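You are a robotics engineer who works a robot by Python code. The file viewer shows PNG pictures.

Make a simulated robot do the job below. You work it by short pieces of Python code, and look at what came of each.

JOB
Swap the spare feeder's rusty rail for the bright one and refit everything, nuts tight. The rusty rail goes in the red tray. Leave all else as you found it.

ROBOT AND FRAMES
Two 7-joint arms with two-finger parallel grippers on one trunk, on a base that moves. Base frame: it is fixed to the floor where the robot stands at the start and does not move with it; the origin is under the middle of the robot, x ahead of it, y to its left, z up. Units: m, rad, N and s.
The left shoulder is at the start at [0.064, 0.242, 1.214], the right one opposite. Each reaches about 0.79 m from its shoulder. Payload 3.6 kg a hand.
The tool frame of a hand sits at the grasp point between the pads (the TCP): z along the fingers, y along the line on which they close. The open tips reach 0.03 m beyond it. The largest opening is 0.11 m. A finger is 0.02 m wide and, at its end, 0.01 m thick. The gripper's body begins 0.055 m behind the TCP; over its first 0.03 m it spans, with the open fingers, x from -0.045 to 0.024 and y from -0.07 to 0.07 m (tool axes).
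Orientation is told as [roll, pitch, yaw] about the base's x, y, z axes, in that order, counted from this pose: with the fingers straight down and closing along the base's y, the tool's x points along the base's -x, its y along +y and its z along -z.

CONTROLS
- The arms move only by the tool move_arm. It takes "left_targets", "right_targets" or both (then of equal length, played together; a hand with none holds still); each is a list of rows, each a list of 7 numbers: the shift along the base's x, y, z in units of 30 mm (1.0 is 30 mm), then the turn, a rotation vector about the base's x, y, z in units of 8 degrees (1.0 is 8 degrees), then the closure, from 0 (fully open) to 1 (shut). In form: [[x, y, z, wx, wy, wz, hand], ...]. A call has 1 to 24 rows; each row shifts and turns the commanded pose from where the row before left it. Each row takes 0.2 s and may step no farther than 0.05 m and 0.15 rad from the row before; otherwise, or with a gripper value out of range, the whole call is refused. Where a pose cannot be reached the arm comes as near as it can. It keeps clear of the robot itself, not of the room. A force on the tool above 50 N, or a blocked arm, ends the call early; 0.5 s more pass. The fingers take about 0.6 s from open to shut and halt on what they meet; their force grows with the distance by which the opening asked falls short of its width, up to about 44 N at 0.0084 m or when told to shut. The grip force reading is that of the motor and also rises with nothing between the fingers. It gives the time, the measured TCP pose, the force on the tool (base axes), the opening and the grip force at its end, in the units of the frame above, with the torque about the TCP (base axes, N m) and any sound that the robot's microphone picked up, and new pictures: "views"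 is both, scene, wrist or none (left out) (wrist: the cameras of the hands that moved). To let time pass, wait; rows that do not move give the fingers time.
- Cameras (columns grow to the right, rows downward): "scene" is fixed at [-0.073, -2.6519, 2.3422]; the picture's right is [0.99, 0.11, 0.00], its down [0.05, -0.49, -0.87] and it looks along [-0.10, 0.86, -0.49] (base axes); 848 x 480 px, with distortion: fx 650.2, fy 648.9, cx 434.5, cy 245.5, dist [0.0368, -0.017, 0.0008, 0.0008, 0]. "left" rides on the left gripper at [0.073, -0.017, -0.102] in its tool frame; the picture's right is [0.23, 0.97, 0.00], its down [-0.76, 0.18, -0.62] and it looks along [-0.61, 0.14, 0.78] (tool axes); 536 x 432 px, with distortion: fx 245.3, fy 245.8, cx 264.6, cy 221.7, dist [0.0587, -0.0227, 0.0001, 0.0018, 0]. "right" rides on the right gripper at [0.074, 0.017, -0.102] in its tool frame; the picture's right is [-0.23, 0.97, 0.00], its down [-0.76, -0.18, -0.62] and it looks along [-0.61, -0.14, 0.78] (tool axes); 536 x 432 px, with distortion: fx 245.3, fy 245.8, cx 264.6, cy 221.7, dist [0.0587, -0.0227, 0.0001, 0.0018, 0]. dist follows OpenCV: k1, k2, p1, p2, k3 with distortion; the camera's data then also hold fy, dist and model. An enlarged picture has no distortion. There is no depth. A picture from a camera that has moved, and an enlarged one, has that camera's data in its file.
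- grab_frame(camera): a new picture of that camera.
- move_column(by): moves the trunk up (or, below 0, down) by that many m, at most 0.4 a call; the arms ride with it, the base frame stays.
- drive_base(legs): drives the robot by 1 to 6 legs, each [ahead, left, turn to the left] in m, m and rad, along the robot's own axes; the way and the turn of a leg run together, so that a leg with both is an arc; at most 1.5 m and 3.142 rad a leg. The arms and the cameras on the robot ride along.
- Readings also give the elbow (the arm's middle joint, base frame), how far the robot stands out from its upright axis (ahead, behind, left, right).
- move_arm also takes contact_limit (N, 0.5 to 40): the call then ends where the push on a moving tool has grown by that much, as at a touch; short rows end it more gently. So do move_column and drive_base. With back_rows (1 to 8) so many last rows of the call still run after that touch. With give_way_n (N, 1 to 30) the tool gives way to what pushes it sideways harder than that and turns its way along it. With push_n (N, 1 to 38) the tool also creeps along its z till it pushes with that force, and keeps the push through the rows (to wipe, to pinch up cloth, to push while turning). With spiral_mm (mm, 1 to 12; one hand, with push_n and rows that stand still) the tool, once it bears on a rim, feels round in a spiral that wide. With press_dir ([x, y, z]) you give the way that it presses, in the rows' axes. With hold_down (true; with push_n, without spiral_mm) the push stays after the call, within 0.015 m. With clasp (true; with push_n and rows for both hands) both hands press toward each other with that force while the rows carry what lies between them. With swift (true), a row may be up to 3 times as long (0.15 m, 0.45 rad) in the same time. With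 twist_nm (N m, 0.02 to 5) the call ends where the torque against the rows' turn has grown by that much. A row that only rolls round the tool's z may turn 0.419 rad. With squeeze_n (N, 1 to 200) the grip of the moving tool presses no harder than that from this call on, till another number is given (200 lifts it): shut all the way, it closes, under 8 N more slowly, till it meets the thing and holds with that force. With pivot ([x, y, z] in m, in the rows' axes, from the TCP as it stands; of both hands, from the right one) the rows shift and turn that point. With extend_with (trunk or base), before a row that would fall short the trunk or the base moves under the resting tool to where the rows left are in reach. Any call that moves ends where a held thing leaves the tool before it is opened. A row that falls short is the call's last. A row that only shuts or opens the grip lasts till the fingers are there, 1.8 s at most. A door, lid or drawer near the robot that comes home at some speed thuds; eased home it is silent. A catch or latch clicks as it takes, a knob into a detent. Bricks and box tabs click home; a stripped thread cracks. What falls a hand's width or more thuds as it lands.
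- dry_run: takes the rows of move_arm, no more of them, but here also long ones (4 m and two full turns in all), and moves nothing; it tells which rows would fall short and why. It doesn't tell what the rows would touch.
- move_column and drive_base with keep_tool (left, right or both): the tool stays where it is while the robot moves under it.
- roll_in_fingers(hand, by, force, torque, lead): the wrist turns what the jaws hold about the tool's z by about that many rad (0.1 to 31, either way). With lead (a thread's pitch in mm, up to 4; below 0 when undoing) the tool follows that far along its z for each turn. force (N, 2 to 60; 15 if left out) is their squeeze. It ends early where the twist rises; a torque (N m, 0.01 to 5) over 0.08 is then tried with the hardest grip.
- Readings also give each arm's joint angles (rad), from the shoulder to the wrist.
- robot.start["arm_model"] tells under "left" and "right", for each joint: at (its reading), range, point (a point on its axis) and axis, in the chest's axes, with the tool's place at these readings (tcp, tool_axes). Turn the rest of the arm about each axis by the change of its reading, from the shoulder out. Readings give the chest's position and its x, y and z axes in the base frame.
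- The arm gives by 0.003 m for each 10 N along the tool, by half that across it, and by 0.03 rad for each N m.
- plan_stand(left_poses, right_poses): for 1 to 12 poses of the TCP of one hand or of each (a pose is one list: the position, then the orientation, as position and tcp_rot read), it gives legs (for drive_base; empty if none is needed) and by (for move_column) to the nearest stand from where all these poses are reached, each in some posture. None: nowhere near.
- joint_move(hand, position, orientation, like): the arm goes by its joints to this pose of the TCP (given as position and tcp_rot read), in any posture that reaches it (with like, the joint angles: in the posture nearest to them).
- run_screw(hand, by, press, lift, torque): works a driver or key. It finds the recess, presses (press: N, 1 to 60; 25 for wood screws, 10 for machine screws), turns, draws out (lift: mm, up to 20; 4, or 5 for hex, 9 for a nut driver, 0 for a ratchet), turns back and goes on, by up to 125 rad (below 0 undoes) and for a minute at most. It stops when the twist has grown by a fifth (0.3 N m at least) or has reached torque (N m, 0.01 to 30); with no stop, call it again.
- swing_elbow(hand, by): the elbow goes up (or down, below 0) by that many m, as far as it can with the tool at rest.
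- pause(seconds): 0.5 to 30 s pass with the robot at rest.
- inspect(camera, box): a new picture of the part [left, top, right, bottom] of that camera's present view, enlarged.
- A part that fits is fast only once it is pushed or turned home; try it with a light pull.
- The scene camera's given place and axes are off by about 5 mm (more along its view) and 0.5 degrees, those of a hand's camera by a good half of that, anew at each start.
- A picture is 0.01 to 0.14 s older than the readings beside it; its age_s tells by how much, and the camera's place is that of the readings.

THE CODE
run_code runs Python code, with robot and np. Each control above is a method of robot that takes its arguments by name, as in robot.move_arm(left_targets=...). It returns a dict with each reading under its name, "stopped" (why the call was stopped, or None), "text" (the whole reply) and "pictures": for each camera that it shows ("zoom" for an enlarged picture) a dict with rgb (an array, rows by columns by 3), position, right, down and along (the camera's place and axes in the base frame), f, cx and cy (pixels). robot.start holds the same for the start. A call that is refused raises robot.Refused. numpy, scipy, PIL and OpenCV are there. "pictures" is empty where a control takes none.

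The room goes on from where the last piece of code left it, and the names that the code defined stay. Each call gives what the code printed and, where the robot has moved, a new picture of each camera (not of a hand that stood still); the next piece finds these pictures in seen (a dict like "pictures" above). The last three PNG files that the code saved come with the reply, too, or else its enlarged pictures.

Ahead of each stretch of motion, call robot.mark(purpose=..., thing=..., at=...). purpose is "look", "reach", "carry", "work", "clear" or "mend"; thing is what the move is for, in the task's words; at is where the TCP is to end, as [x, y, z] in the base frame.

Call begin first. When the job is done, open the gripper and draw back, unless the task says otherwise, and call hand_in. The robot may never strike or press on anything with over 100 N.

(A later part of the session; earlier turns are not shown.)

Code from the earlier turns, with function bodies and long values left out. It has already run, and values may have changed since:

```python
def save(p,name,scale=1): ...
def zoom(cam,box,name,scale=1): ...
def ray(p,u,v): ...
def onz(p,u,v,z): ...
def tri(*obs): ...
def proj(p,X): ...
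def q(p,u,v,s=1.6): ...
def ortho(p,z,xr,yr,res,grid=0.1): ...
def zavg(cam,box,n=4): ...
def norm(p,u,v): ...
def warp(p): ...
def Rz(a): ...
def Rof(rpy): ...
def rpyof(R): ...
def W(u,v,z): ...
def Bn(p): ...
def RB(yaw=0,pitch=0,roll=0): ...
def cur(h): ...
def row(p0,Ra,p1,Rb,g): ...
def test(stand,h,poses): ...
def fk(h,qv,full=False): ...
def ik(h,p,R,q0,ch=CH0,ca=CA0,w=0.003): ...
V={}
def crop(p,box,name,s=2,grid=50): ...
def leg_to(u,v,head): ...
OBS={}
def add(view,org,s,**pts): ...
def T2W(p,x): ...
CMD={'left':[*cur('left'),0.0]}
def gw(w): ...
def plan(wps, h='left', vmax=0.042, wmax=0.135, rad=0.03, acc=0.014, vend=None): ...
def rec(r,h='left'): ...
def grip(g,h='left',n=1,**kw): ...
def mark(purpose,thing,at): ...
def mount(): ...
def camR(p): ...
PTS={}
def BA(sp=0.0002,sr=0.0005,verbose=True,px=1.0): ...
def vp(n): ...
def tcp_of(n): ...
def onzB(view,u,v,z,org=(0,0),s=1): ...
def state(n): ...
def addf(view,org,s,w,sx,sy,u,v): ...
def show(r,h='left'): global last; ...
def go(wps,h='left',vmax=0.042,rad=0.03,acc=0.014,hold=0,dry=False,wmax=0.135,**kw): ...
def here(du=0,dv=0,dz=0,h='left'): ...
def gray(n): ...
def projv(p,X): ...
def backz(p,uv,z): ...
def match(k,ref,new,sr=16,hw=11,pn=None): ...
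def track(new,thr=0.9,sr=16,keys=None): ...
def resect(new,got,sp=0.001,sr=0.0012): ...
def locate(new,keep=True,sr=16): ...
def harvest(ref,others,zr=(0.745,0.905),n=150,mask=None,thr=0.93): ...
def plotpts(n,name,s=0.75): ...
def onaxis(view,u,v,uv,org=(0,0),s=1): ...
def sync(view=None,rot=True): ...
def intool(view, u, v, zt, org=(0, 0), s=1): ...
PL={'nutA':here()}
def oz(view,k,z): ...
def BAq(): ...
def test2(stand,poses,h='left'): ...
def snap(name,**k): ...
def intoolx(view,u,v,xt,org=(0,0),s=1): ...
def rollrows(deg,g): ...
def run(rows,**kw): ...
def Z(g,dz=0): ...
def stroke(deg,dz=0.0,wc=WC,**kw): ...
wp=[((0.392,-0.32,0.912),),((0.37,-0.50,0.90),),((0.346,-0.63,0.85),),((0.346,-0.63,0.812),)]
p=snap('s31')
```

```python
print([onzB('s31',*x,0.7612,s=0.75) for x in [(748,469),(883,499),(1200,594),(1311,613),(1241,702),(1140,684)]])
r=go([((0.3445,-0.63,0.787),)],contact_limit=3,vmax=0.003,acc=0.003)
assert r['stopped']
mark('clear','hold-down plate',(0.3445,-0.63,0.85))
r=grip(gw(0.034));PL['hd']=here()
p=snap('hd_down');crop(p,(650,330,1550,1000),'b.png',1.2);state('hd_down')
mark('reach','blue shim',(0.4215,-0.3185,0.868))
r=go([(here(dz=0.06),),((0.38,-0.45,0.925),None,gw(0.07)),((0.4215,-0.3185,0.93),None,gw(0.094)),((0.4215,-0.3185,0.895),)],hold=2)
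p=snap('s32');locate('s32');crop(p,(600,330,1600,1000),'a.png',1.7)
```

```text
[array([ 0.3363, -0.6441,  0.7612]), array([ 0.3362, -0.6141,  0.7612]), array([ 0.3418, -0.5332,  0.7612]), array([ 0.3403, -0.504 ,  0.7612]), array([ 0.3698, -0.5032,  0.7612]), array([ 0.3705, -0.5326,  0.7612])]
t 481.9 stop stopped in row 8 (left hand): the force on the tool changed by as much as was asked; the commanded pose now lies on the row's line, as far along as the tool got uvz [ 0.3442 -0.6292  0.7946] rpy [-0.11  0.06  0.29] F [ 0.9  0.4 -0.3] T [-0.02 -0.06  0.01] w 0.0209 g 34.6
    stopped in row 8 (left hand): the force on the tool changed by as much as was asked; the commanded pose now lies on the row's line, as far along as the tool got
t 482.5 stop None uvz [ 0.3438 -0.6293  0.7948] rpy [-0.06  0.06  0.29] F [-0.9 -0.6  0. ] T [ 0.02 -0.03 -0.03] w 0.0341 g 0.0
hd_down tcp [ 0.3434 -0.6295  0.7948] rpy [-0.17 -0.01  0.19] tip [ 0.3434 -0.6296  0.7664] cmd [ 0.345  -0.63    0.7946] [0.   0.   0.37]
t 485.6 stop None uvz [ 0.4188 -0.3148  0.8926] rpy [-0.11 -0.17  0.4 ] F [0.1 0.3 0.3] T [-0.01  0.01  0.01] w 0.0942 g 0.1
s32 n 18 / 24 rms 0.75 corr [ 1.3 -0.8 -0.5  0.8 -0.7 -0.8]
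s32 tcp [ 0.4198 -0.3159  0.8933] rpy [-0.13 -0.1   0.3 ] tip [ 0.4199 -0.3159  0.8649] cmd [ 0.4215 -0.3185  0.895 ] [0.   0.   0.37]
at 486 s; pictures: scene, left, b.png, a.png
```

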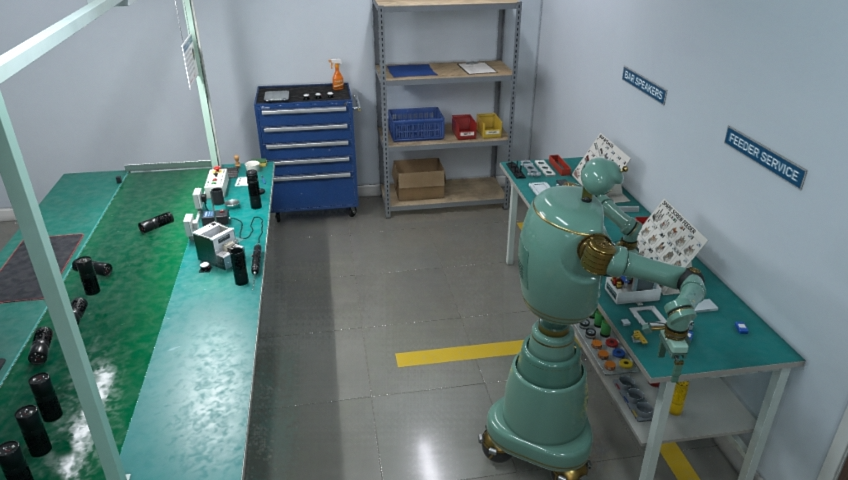

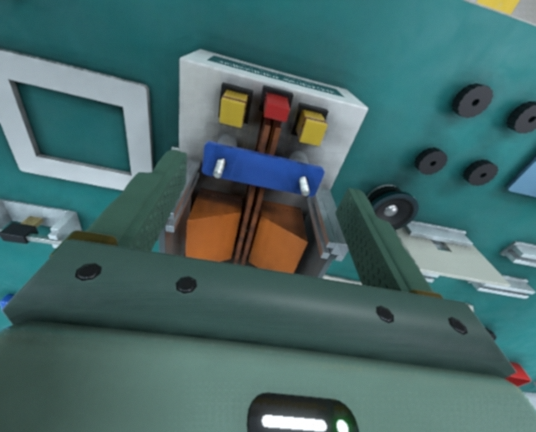

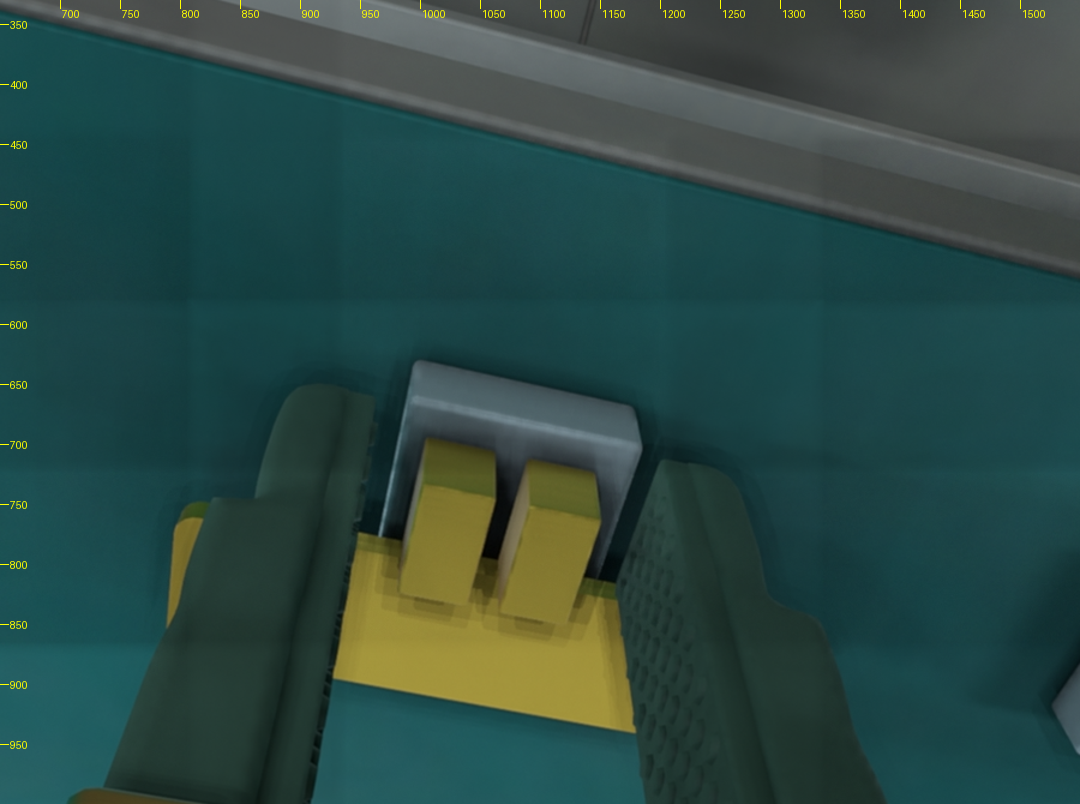

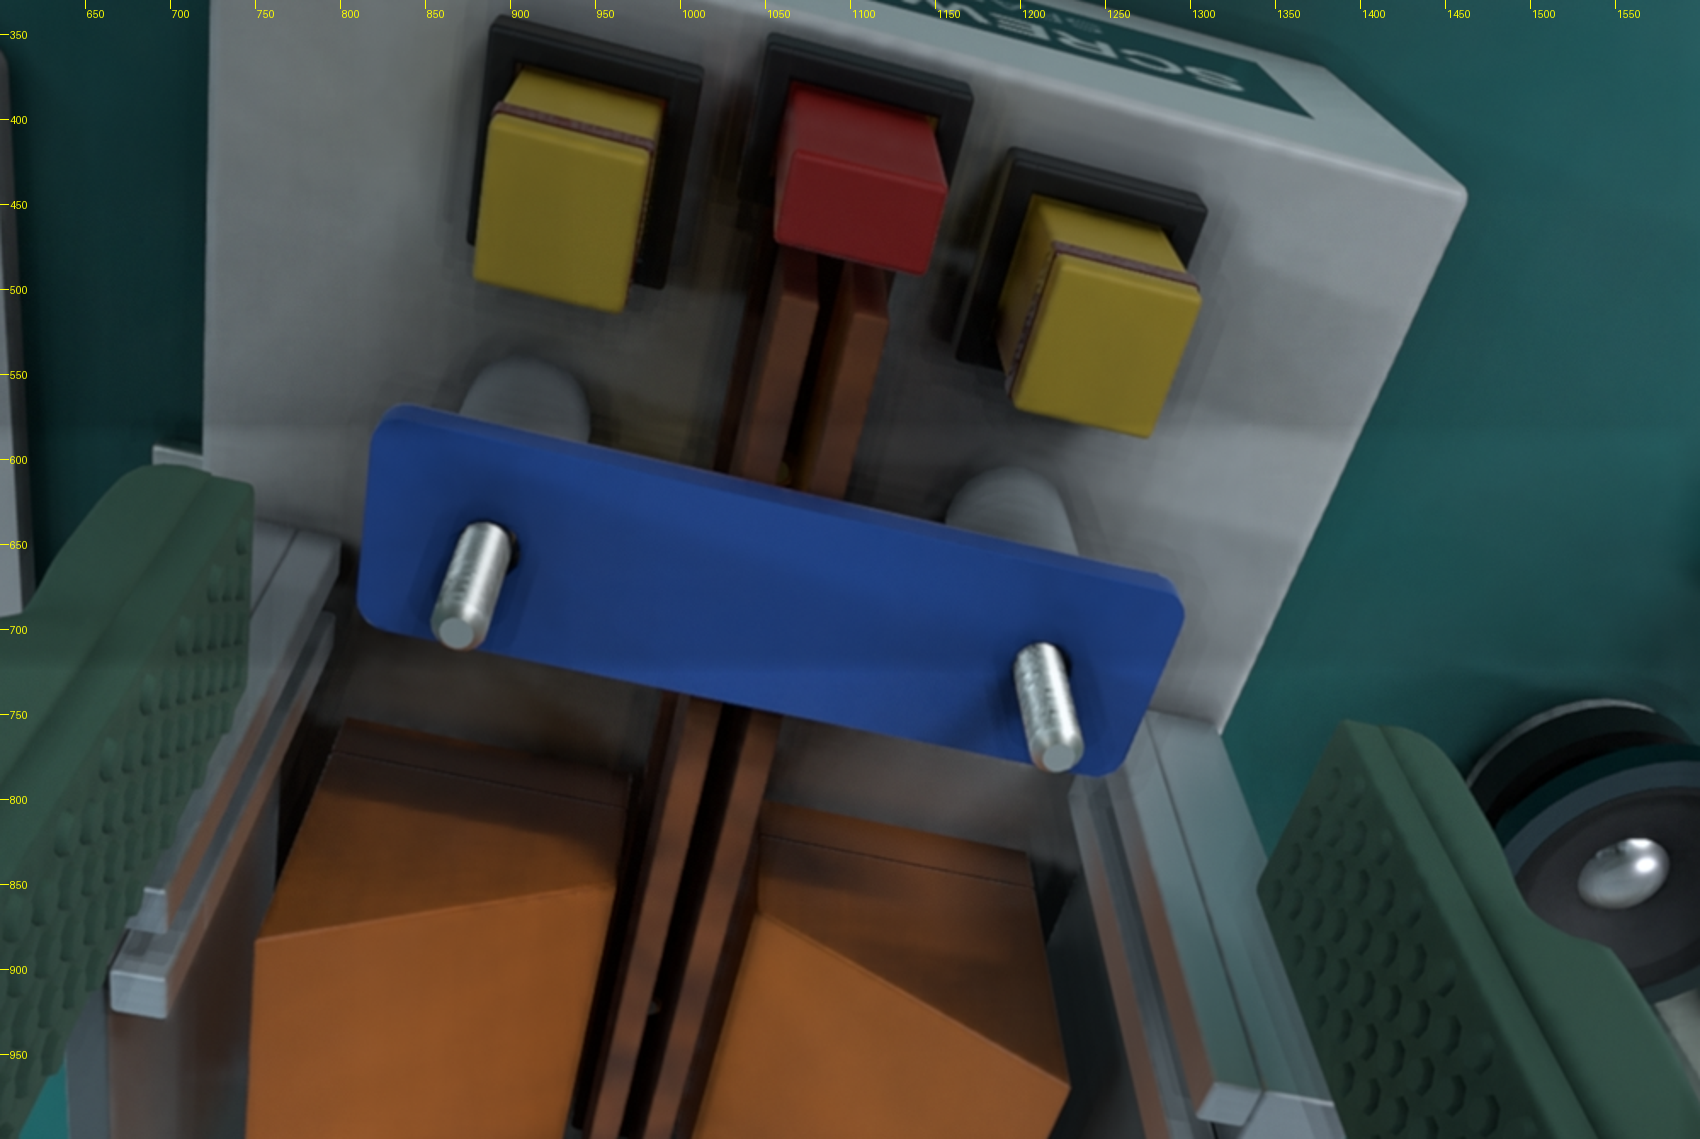

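```python
o=(600,330);s_=1.7
add('s32',o,s_,studR=(456,633),studL=(1057,758),pFL3=(1214,1082),pFR5x=(0,0),red_FL=(948,186),red_FR=(795,152),red_RL=(925,274),yR_FR=(494,117),yR_FL=(651,151),yR_RL=(623,312),yL_FR=(1056,258),yL_FL=(1202,293),yL_RL=(1150,437),wL2=(1071,1086),wL1=(760,912),bTFL=(1467,192));del OBS['pFR5x']
OB={k:o_['s32'] for k,o_ in OBS.items() if 's32' in o_ and k in PTS};print({k:round(v,1) for k,v in resect('s32',OB).items()});state('s32')
print('shim',[onzB('s32',*x,0.8455,o,s_) for x in [(365,520),(1155,690),(600,466),(1000,556),(600,677),(900,737)]])
print('rail',[onzB('s32',*x,0.84,o,s_) for x in [(784,293),(818,299),(854,312),(889,318),(592,1135),(620,1135),(645,1135),(672,1135)]])
r=go([((0.4215,-0.3188,0.867),None,gw(0.091))],vmax=0.008,acc=0.004,hold=3)
p=snap('s33');locate('s33');crop(p,(600,330,1600,1000),'a.png',1.5)
```

```text
{'bTFL': np.float64(0.7), 'studR': np.float64(0.8), 'studL': np.float64(2.0), 'yR_FR': np.float64(3.3), 'yR_FL': np.float64(4.1), 'yR_RL': np.float64(0.3), 'st1_FR': np.float64(0.9), 'st2_RL': np.float64(0.7), 'st4_RL': np.float64(0.2), 'st4_RR': np.float64(1.2), 'st3_FR': np.float64(0.4), 'st3_RR': np.float64(1.1), 's4_1806_970': np.float64(0.5), 's4_1921_794': np.float64(0.8), 's4_2034_875': np.float64(0.6), 's4_2085_829': np.float64(0.1), 'crL2R': np.float64(0.6), 'earF': np.float64(0.7), 'yL_FL': np.float64(2.1), 'yL_RL': np.float64(0.4), 'yL_FR': np.float64(1.7), 'red_FL': np.float64(0.7), 'red_RL': np.float64(0.9), 'red_FR': np.float64(1.2), 'sockR': np.float64(1.7), 'sockL': np.float64(0.7), 's11_1689_506': np.float64(0.1), 's11_1673_520': np.float64(0.6), 'pFL3': np.float64(1.6), 'wL1': np.float64(2.6), 'wL2': np.float64(1.9)}
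s32 tcp [ 0.4198 -0.3159  0.8934] rpy [-0.14 -0.1   0.3 ] tip [ 0.4199 -0.3159  0.865 ] cmd [ 0.4215 -0.3185  0.895 ] [0.   0.   0.37]
shim [array([ 0.4213, -0.3578,  0.8455]), array([ 0.4209, -0.2784,  0.8455]), array([ 0.4108, -0.337 ,  0.8455]), array([ 0.4106, -0.2982,  0.8455]), array([ 0.4327, -0.3333,  0.8455]), array([ 0.4323, -0.302 ,  0.8455])]
rail [array([ 0.3932, -0.3237,  0.84  ]), array([ 0.393 , -0.3206,  0.84  ]), array([ 0.3934, -0.3172,  0.84  ]), array([ 0.3932, -0.314 ,  0.84  ]), array([ 0.5028, -0.323 ,  0.84  ]), array([ 0.5019, -0.3195,  0.84  ]), array([ 0.5011, -0.3163,  0.84  ]), array([ 0.5003, -0.3129,  0.84  ])]
t 487.3 stop None uvz [ 0.4205 -0.3188  0.8647] rpy [-0.11 -0.17  0.4 ] F [-0.2  0.4 -0.8] T [ 0.02 -0.02  0.01] w 0.0915 g 0.1
s33 n 16 / 25 rms 1.18 corr [-0.4  0.1  0.3 -1.3  0.1 -1.4]
s33 tcp [ 0.4208 -0.3186  0.8644] rpy [-0.09  0.02  0.27] tip [ 0.4208 -0.3186  0.836 ] cmd [ 0.4215 -0.3188  0.867 ] [0.   0.   0.37]
at 487 s; pictures: scene, left, a.png
```

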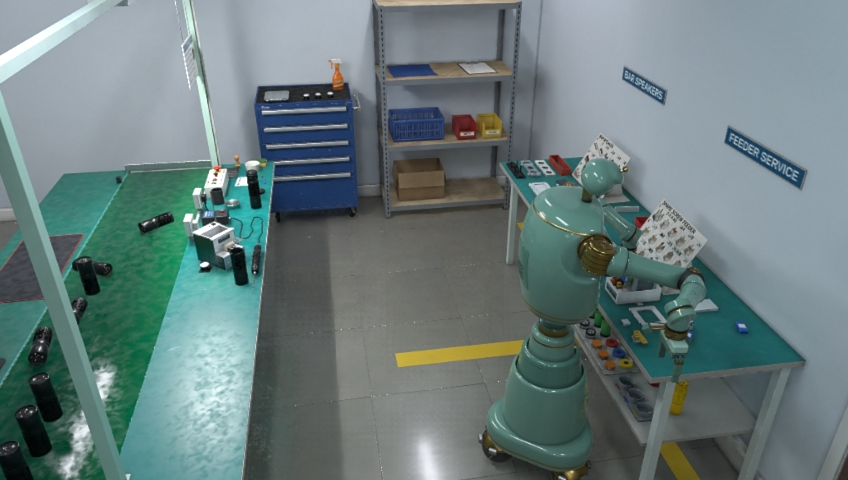

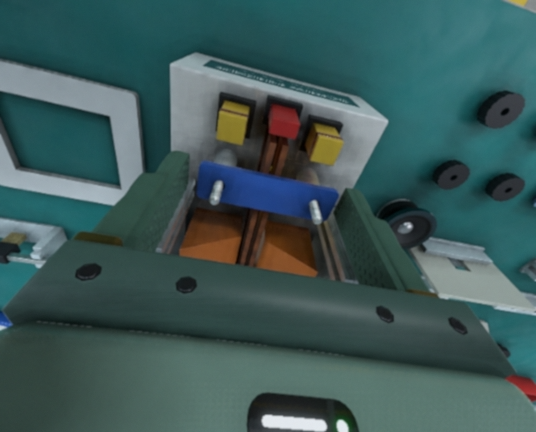

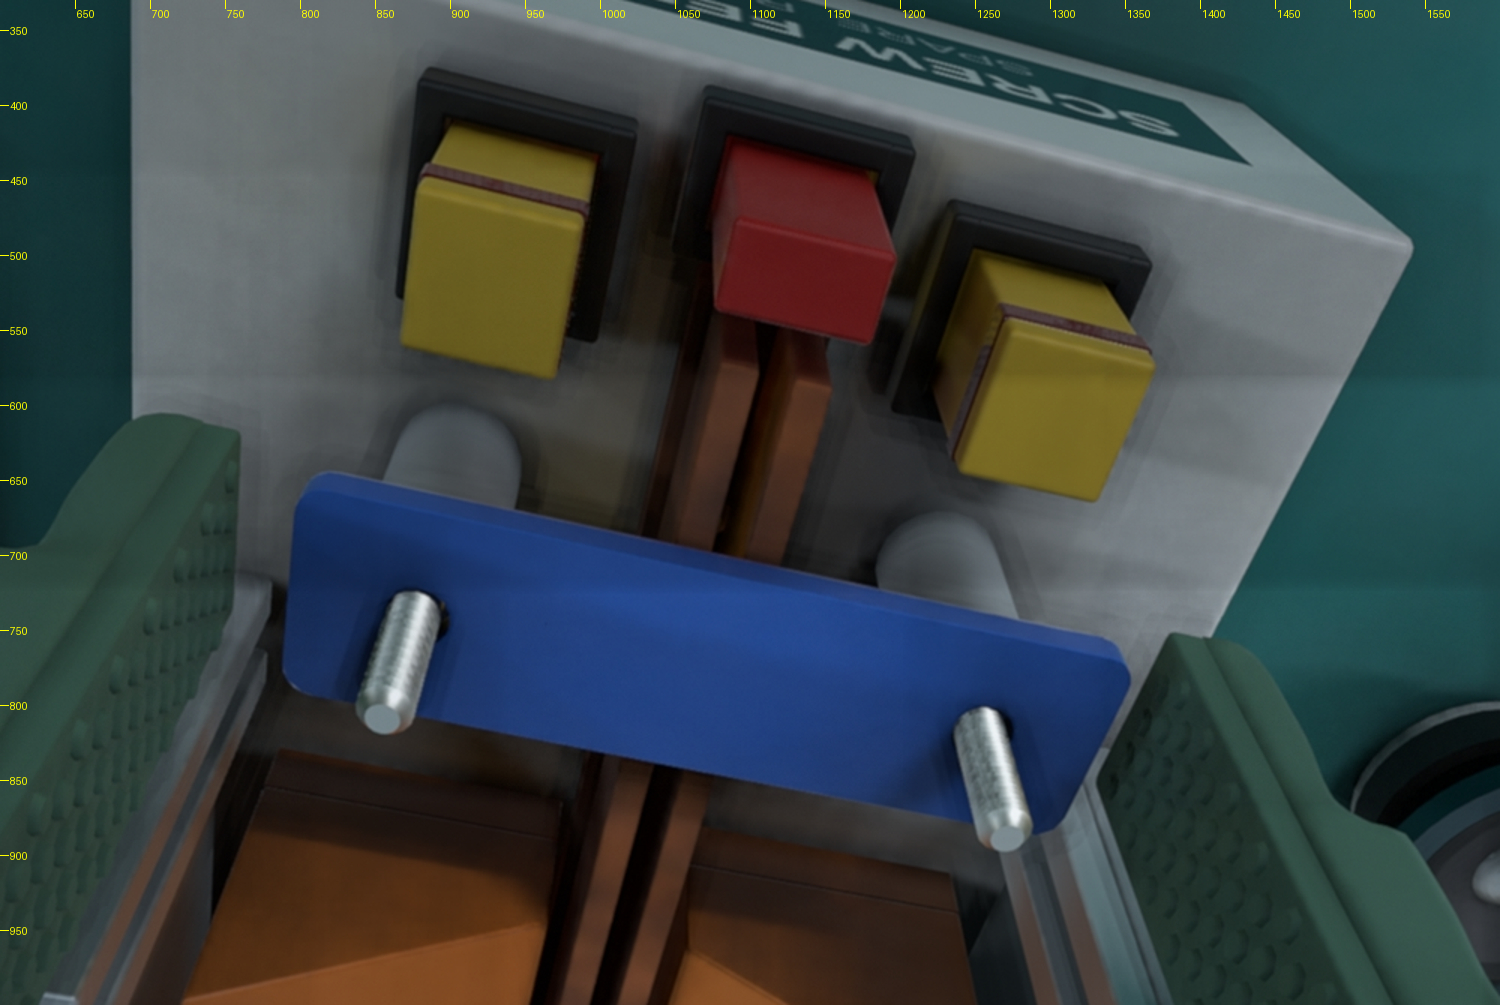

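```python
add('s33',(600,330),1.5,studR=(382,718),studL=(1007,838))
CMD['left'][0]=CMD['left'][0]+W(0,0,-0.002)
r=grip(1.0,squeeze_n=25,n=2)
p=snap('shim_grip');locate('shim_grip');crop(p,(600,330,1600,1000),'b.png',1.2)
mark('carry','blue shim',(0.355,-0.5185,0.783))
r=go([(here(dz=0.024),)],contact_limit=8,vmax=0.004,acc=0.004)
p=snap('shim_up');locate('shim_up');crop(p,(600,330,1600,1000),'a.png',1.5)
```

```text
t 488.5 stop None uvz [ 0.4206 -0.3188  0.8646] rpy [-0.06 -0.06  0.4 ] F [0.8 0.7 0.4] T [-0.01 -0.03  0.02] w 0.079 g 21.9
shim_grip n 17 / 24 rms 1.17 corr [-0.4  0.   0.2 -1.  -0.2 -1.1]
shim_grip tcp [ 0.4209 -0.3186  0.8642] rpy [-0.05  0.09  0.31] tip [ 0.4209 -0.3187  0.8358] cmd [ 0.4215 -0.3188  0.865 ] [0.   0.   0.37]
t 490.3 stop None uvz [ 0.4206 -0.3189  0.8886] rpy [-0.06 -0.06  0.4 ] F [ 0.2 -0.5  0. ] T [-0.   -0.01 -0.02] w 0.079 g 22.0
shim_up n 23 / 31 rms 0.89 corr [ 1.   0.4 -0.2 -2.5  0.4 -1. ]
shim_up tcp [ 0.4216 -0.3184  0.8894] rpy [-0.04  0.08  0.31] tip [ 0.4216 -0.3184  0.861 ] cmd [ 0.4215 -0.3188  0.889 ] [0.   0.   0.37]
at 490 s; pictures: scene, left, b.png, a.png
```

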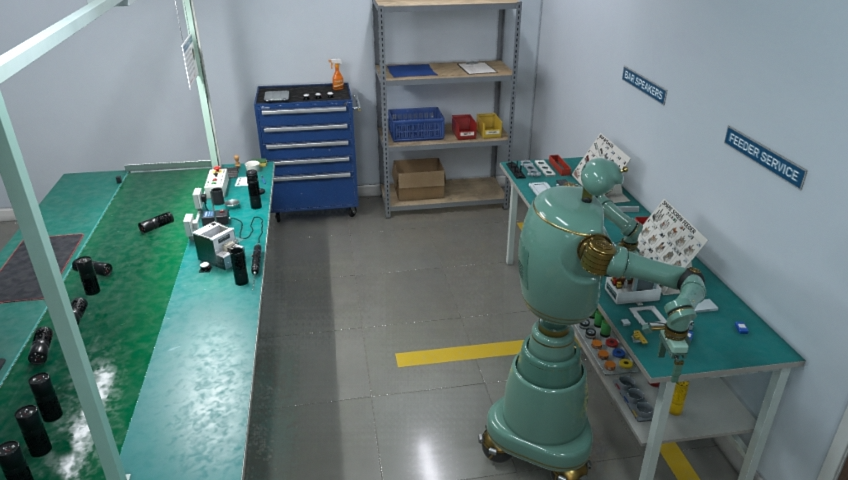

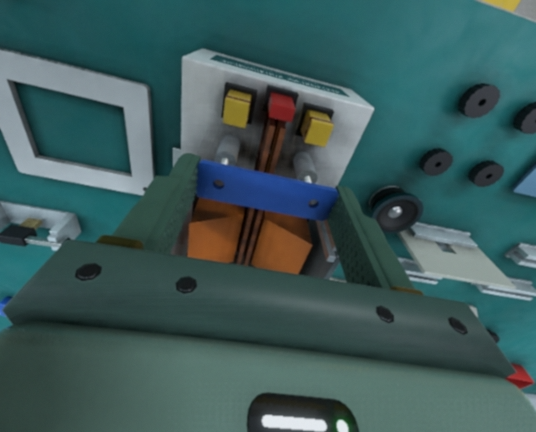

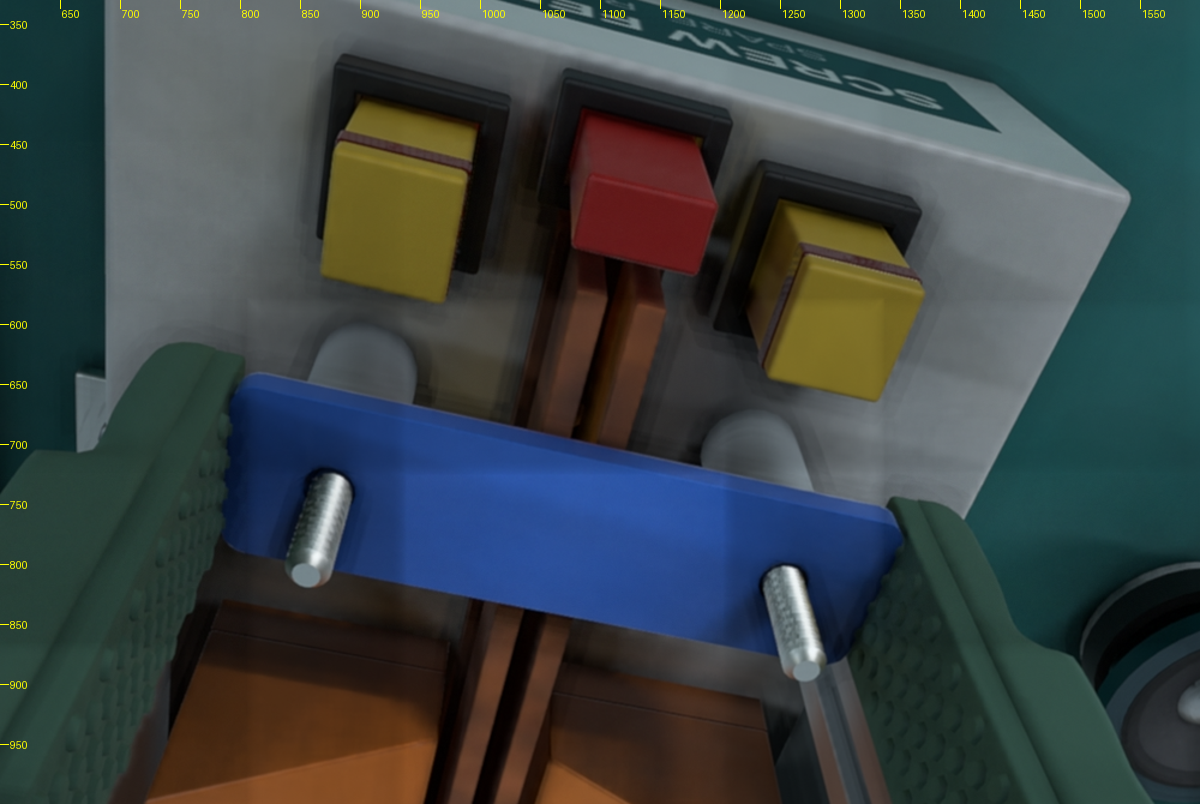

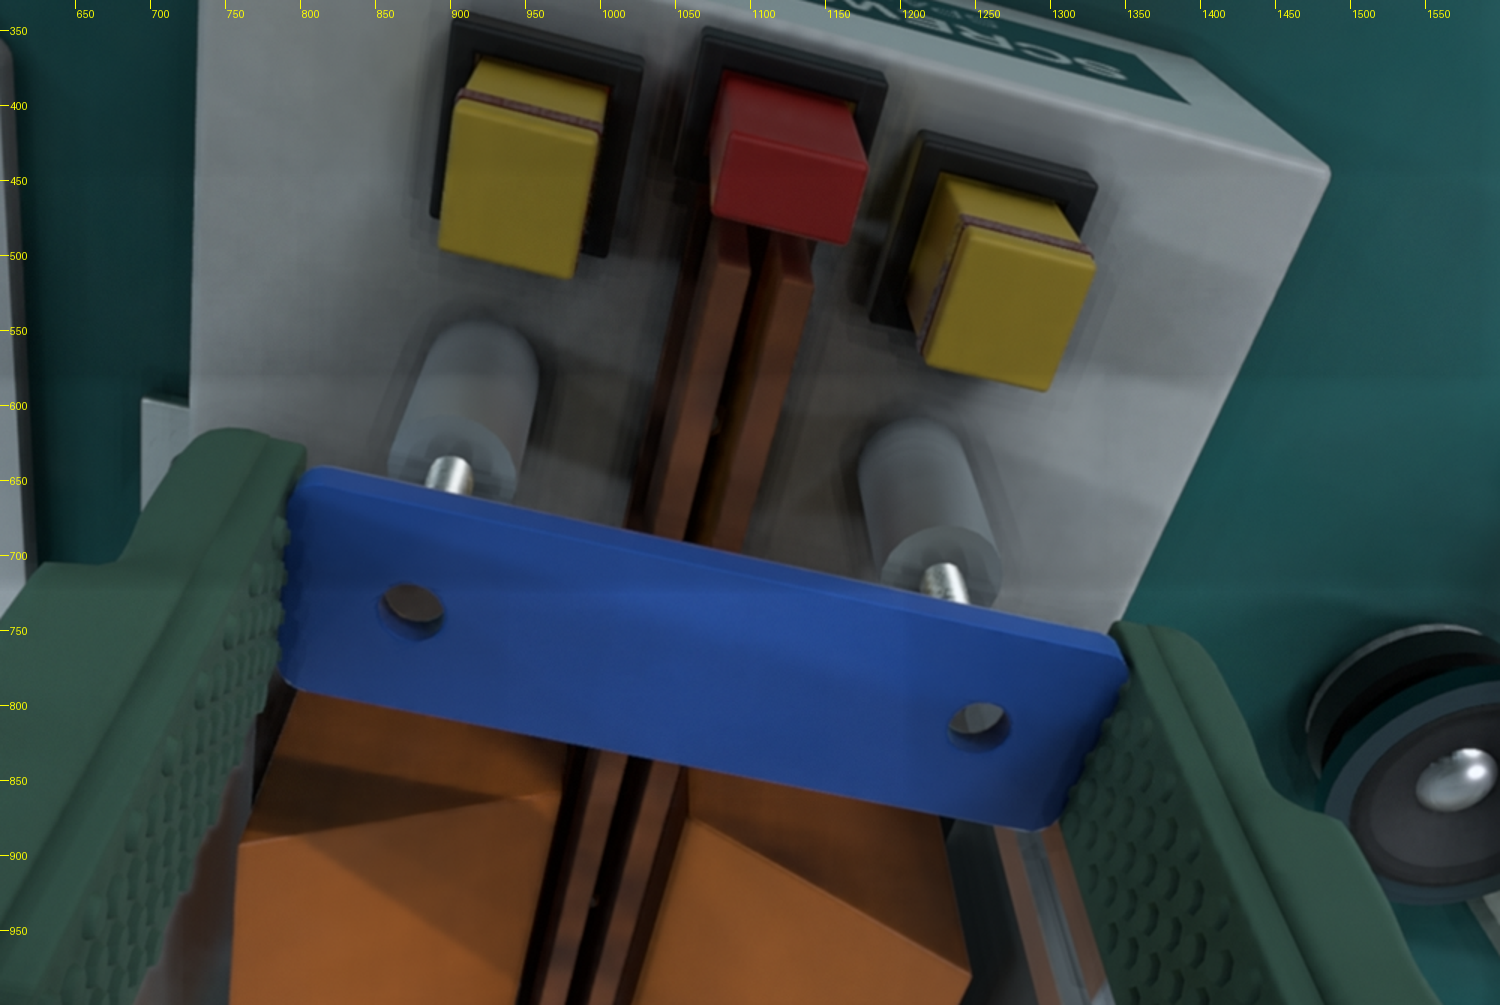

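```python
import inspect as _ins
print(CMD['left'][0], CMD['left'][2], here(0,0,0))
print(PL)
print(list(V.keys()))
```

```text
[ 0.492  -0.1928  0.889 ] 1.0 [ 0.4215 -0.3188  0.889 ]
{'nutA': array([ 0.4139, -0.1488,  0.7846]), 'nutB': array([ 0.3601, -0.1503,  0.7876]), 'frame': array([ 0.469 , -0.5444,  0.7807]), 'brush': array([ 0.5896, -0.5572,  0.8105]), 'wall': array([ 0.5019, -0.0826,  0.8347]), 'nutR': array([ 0.415 , -0.095 ,  0.7867]), 'nutL': array([ 0.36  , -0.095 ,  0.7872]), 'hd': array([ 0.345 , -0.63  ,  0.7946])}
['start', 's1', 's2', 's3', 'lid_grip', 'lid_down', 's4', 's5', 'nutA_grip', 's6', 's7', 'nutA_down', 's8', 's9', 's10', 's11', 'nutB_down', 's12', 's13', 'frame_grip', 'frame_up', 'frame_touch', 'frame_down', 's14', 's15', 'brush_grip', 'brush_up', 's16', 'brush_touch', 'brush_down', 's17', 's18', 'wall_grip', 'wall_up', 's19', 's20', 'wall_touch', 'wall_down', 's21', 's22', 's23', 's24', 's25', 'nutR_down', 's26', 's27', 's28', 's29', 'nutL_down', 's30', 'hd_grip', 'hd_up', 's31', 'hd_down', 's32', 's33', 'shim_grip', 'shim_up']
at 490 s; pictures: none, as the robot has not moved
```

```python
p=robot.grab_frame(camera='left')['pictures']['left'];save(p,'a.png',2)
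z=zoom('scene',[330,90,650,300],'b.png',1)
```

```text
at 490 s; pictures: a.png, b.png
```

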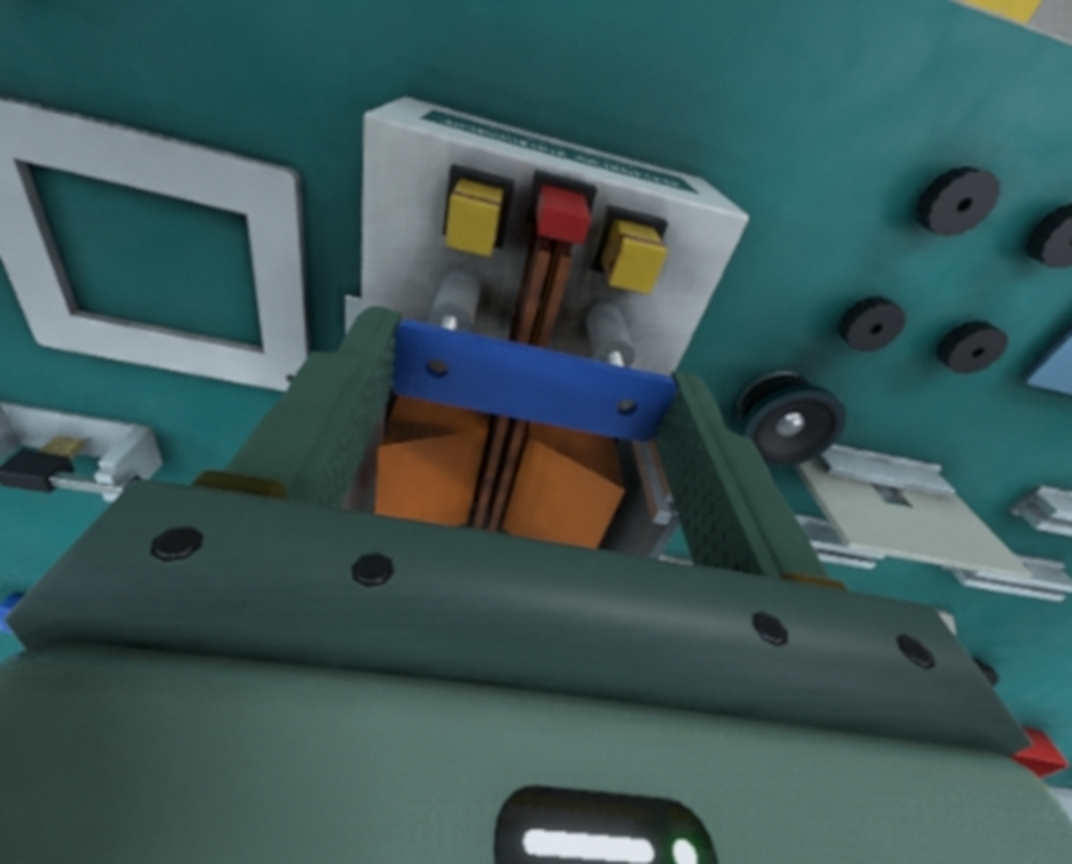

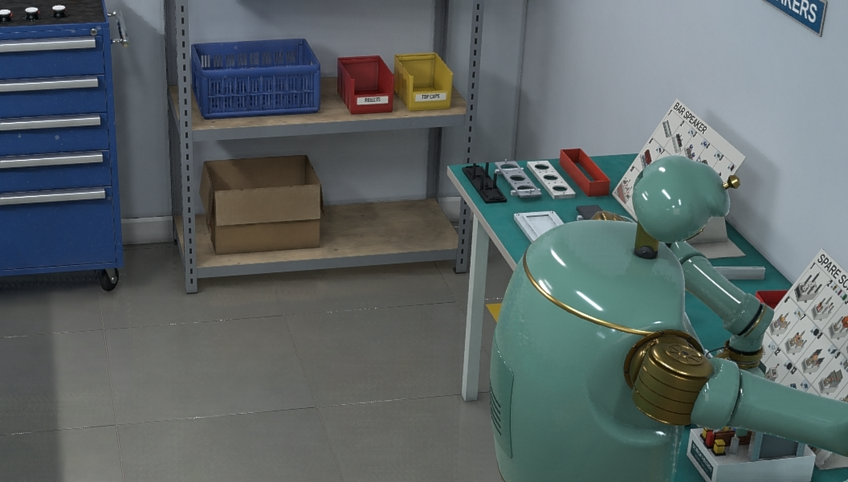

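```python
mark('carry','blue shim',(0.355,-0.5185,0.783))
r=go([((0.395,-0.322,0.912),None,None),((0.358,-0.50,0.89),None,None),((0.355,-0.5185,0.80),RB(0.3),None)],vmax=0.035,rad=0.04,hold=2)
snap('s34');locate('s34');crop(V['s34'],(500,300,1700,1100),'a.png',1,100)
```

```text
t 493.1 stop None uvz [ 0.3557 -0.5173  0.8024] rpy [-0.06 -0.06  0.4 ] F [ 0.7  0.2 -0.3] T [ 0.01 -0.   -0.02] w 0.079 g 22.2
s34 n 1 / 2 rms 0.41 corr [-0.9 -1.9  0.6 -0.2 -0.3  0.3]
s34 tcp [ 0.3555 -0.5185  0.8036] rpy [0.   0.05 0.36] tip [ 0.3554 -0.5185  0.7752] cmd [ 0.355  -0.5185  0.8   ] [0.  0.  0.3]
at 493 s; pictures: scene, left, a.png
```

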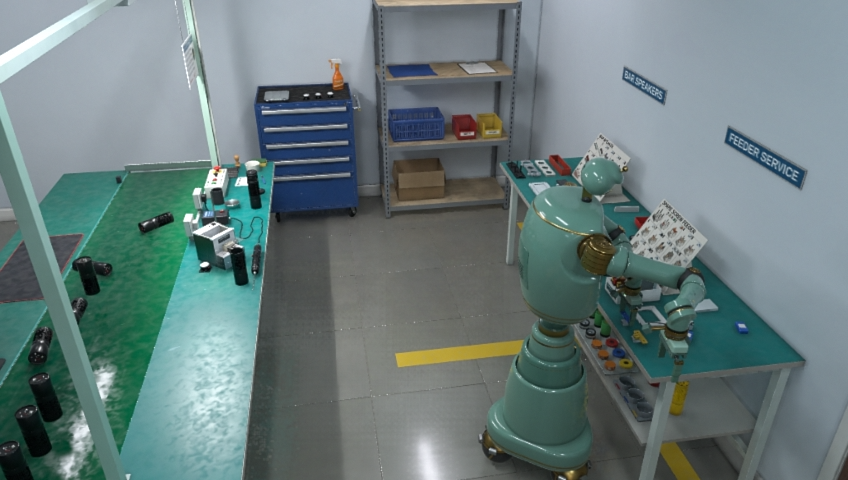

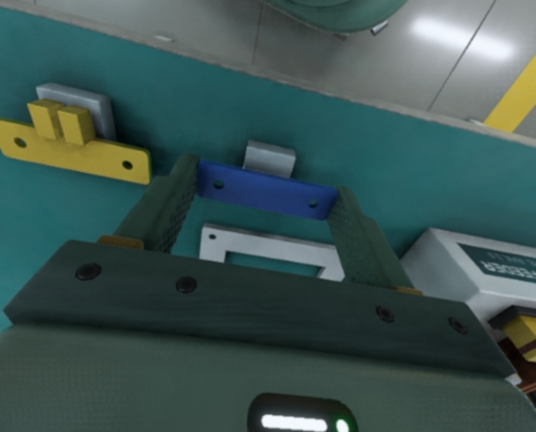

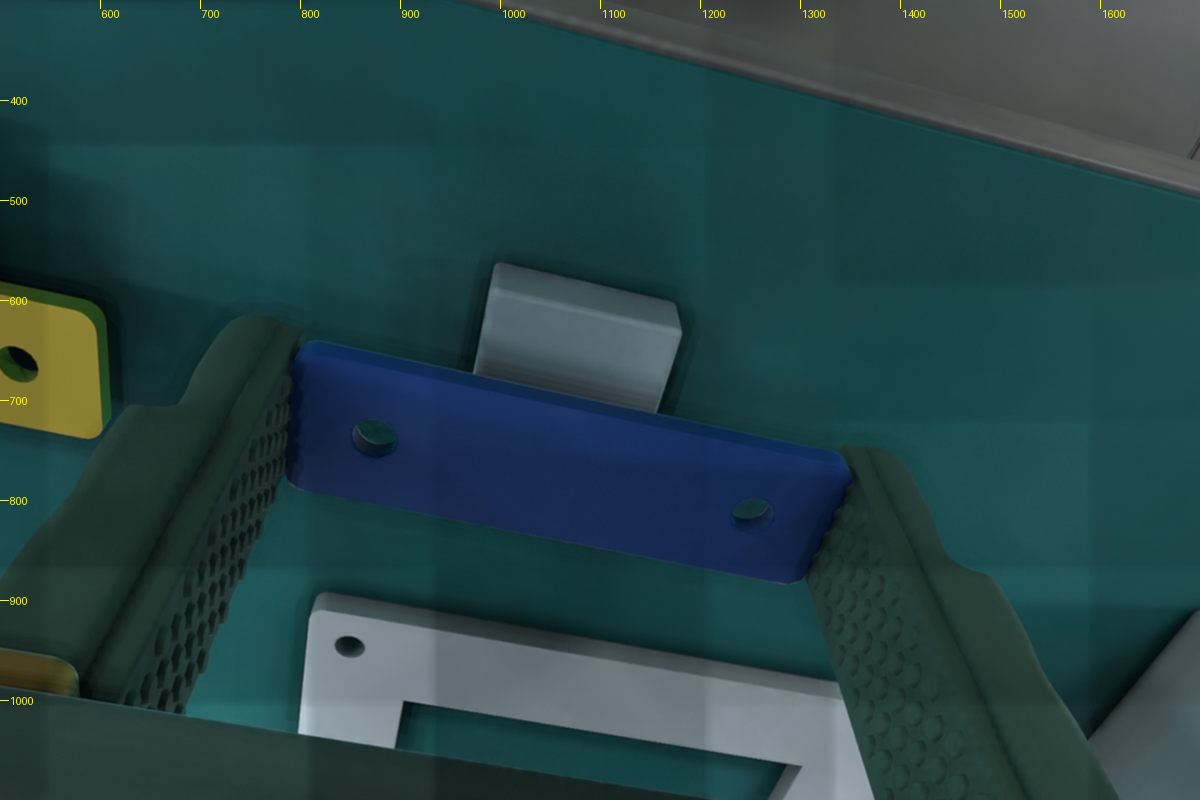

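```python
r=go([((0.355,-0.5185,0.7815),None,None)],vmax=0.004,acc=0.003,contact_limit=3,hold=2)
snap('shim_touch',box=(130,100,400,260));crop(V['shim_touch'],(0,0,1080,640),'a.png',1,100)
```

```text
t 494.9 stop stopped in row 7 (left hand): the force on the tool changed by as much as was asked; the commanded pose now lies on the row's line, as far along as the tool got uvz [ 0.3536 -0.5173  0.7867] rpy [-0.11 -0.06  0.4 ] F [0.5 0.5 1.6] T [ 0.01 -0.02 -0.01] w 0.079 g 22.1
    stopped in row 7 (left hand): the force on the tool changed by as much as was asked; the commanded pose now lies on the row's line, as far along as the tool got
at 495 s; pictures: scene, left, a.png
```

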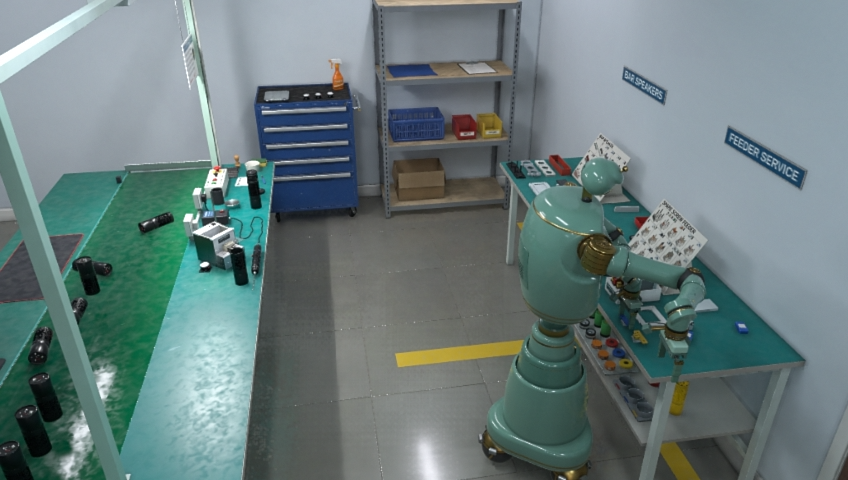

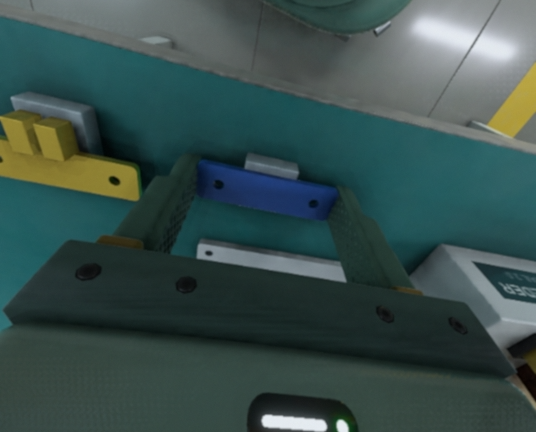

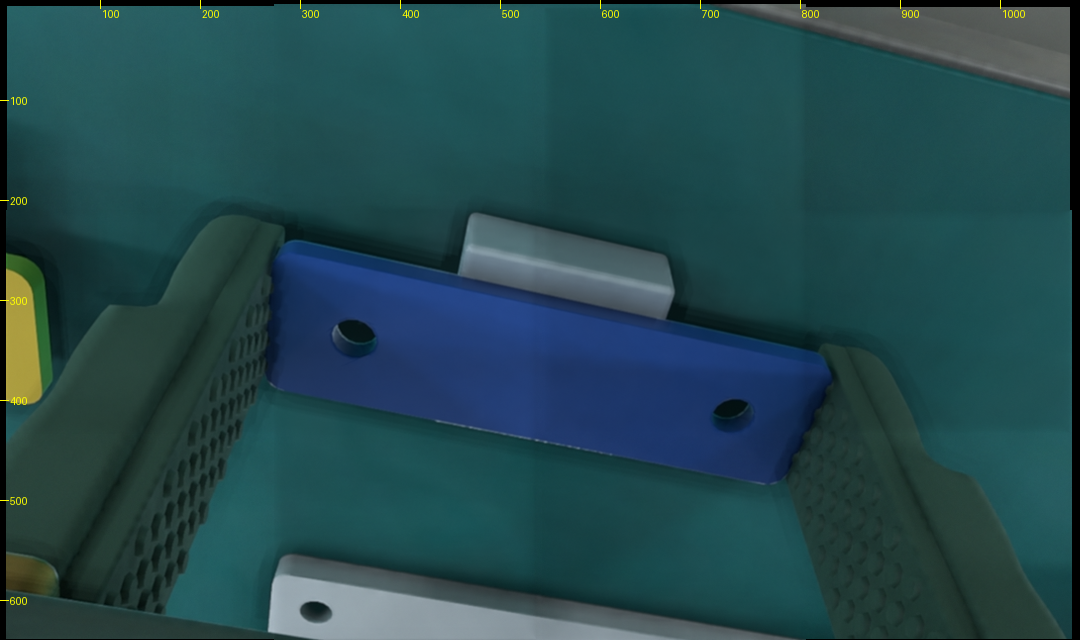

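```python
r=robot.pause(seconds=0.5);show(r)
snap('shim_down');locate('shim_down')
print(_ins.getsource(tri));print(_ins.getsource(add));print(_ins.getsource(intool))
# block front top corners in both views
def ray(view,x,y):
    p=vp(view);d=p['along']+p['right']*(x-p['cx'])/p['f']+p['down']*(y-p['cy'])/p['f'];return p['position'],d/np.linalg.norm(d)
def tri2(obs):
    A=np.zeros((3,3));b=np.zeros(3)
    for v,x,y in obs:
        o,d=ray(v,x,y);M=np.eye(3)-np.outer(d,d);A+=M;b+=M@o
    return Bn(np.linalg.solve(A,b))
print(tri2([('s34',500+487,300+290),('shim_down',520+463,400+243)]))
print(onzB('shim_down',520+463,400+243,0.7612),onzB('shim_down',520+470,400+212,0.751),onzB('shim_down',520+463,400+243,0.764))
crop(V['shim_down'],(700,500,1500,1000),'a.png',1.5,50)
```

```text
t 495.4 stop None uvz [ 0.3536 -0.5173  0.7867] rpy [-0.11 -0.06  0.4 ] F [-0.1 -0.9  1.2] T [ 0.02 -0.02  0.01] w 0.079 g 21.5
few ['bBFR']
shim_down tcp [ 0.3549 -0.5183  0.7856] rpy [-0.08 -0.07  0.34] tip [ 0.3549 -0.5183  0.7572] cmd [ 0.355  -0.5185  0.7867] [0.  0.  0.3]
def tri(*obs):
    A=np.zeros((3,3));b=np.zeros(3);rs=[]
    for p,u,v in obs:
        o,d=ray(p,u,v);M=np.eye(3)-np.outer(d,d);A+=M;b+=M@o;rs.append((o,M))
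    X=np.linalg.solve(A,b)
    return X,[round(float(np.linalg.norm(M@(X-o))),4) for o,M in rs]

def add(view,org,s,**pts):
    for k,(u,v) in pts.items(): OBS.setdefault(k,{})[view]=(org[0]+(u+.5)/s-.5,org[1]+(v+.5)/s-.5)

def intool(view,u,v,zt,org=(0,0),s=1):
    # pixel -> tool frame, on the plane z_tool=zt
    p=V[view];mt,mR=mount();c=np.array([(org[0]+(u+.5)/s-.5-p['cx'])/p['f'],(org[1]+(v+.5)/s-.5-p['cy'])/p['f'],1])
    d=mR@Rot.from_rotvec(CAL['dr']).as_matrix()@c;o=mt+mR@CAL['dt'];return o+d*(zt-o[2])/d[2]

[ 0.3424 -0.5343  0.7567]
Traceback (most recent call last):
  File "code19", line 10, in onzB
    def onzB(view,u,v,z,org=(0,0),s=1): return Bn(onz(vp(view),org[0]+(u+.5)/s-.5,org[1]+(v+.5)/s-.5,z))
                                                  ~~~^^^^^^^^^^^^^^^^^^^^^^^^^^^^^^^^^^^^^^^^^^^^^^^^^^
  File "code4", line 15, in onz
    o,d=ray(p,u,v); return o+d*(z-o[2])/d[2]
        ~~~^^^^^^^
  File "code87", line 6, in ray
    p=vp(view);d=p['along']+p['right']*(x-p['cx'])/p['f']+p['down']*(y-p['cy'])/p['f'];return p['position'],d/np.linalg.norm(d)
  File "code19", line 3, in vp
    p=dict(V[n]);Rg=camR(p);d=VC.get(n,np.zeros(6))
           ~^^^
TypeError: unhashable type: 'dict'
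at 495 s; pictures: scene, 1294_zoom.png, 1295_zoom.png, 1296_zoom.png
```

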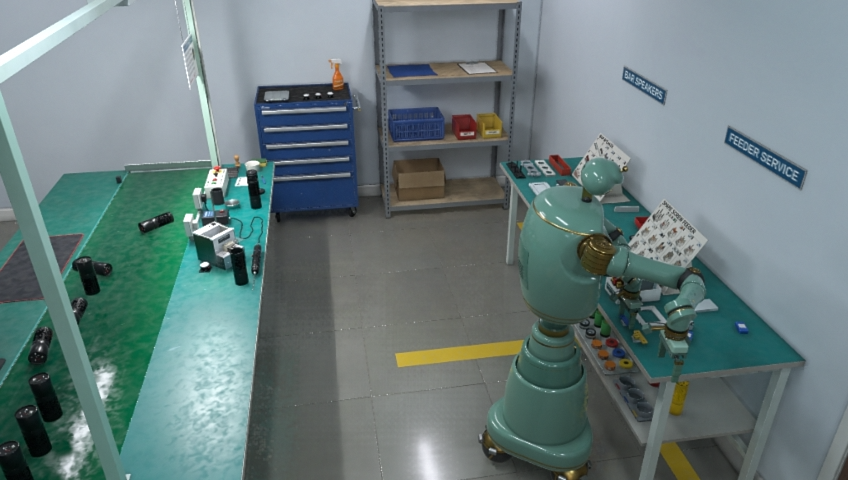

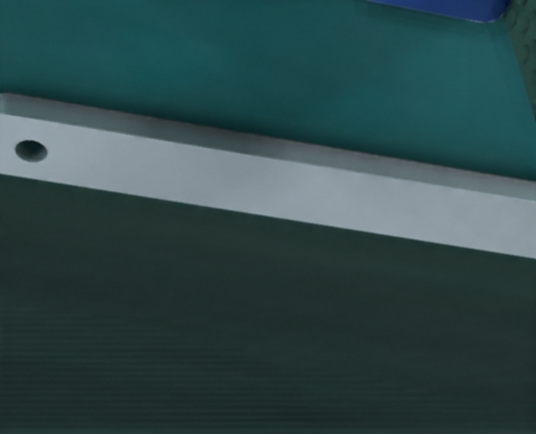

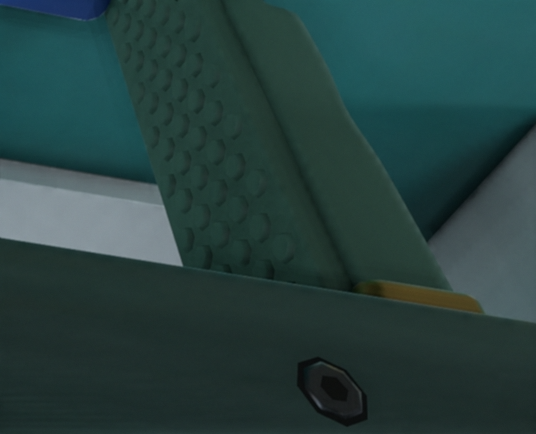

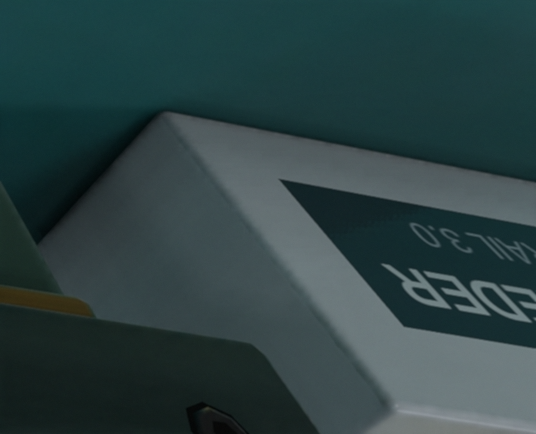

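```python
import linecache,re
src=''.join(linecache.getlines('code4'))
m=re.search(r'def ray\(.*?(?=\ndef )',src,re.S);print(m.group(0))
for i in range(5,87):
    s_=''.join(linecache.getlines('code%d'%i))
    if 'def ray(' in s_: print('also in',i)
exec(m.group(0))
def tri2(obs): 
    X,e=tri(*[(vp(v),x,y) for v,x,y in obs]);return Bn(X),e
print(onzB('shim_down',520+463,400+243,0.7612),onzB('shim_down',520+470,400+212,0.751),onzB('shim_down',520+463,400+243,0.764))
crop(V['shim_down'],(700,500,1500,1000),'a.png',1.5,50)
```

```text
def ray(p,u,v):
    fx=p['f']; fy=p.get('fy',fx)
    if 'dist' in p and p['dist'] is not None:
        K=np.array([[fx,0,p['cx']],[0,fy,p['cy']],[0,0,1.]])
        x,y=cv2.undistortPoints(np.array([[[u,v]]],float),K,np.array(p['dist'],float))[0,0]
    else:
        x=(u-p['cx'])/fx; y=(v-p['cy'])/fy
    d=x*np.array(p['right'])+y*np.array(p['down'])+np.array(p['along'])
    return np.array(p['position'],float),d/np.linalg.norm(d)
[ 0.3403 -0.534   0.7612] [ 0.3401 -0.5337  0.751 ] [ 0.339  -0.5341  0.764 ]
at 495 s; pictures: a.png
```

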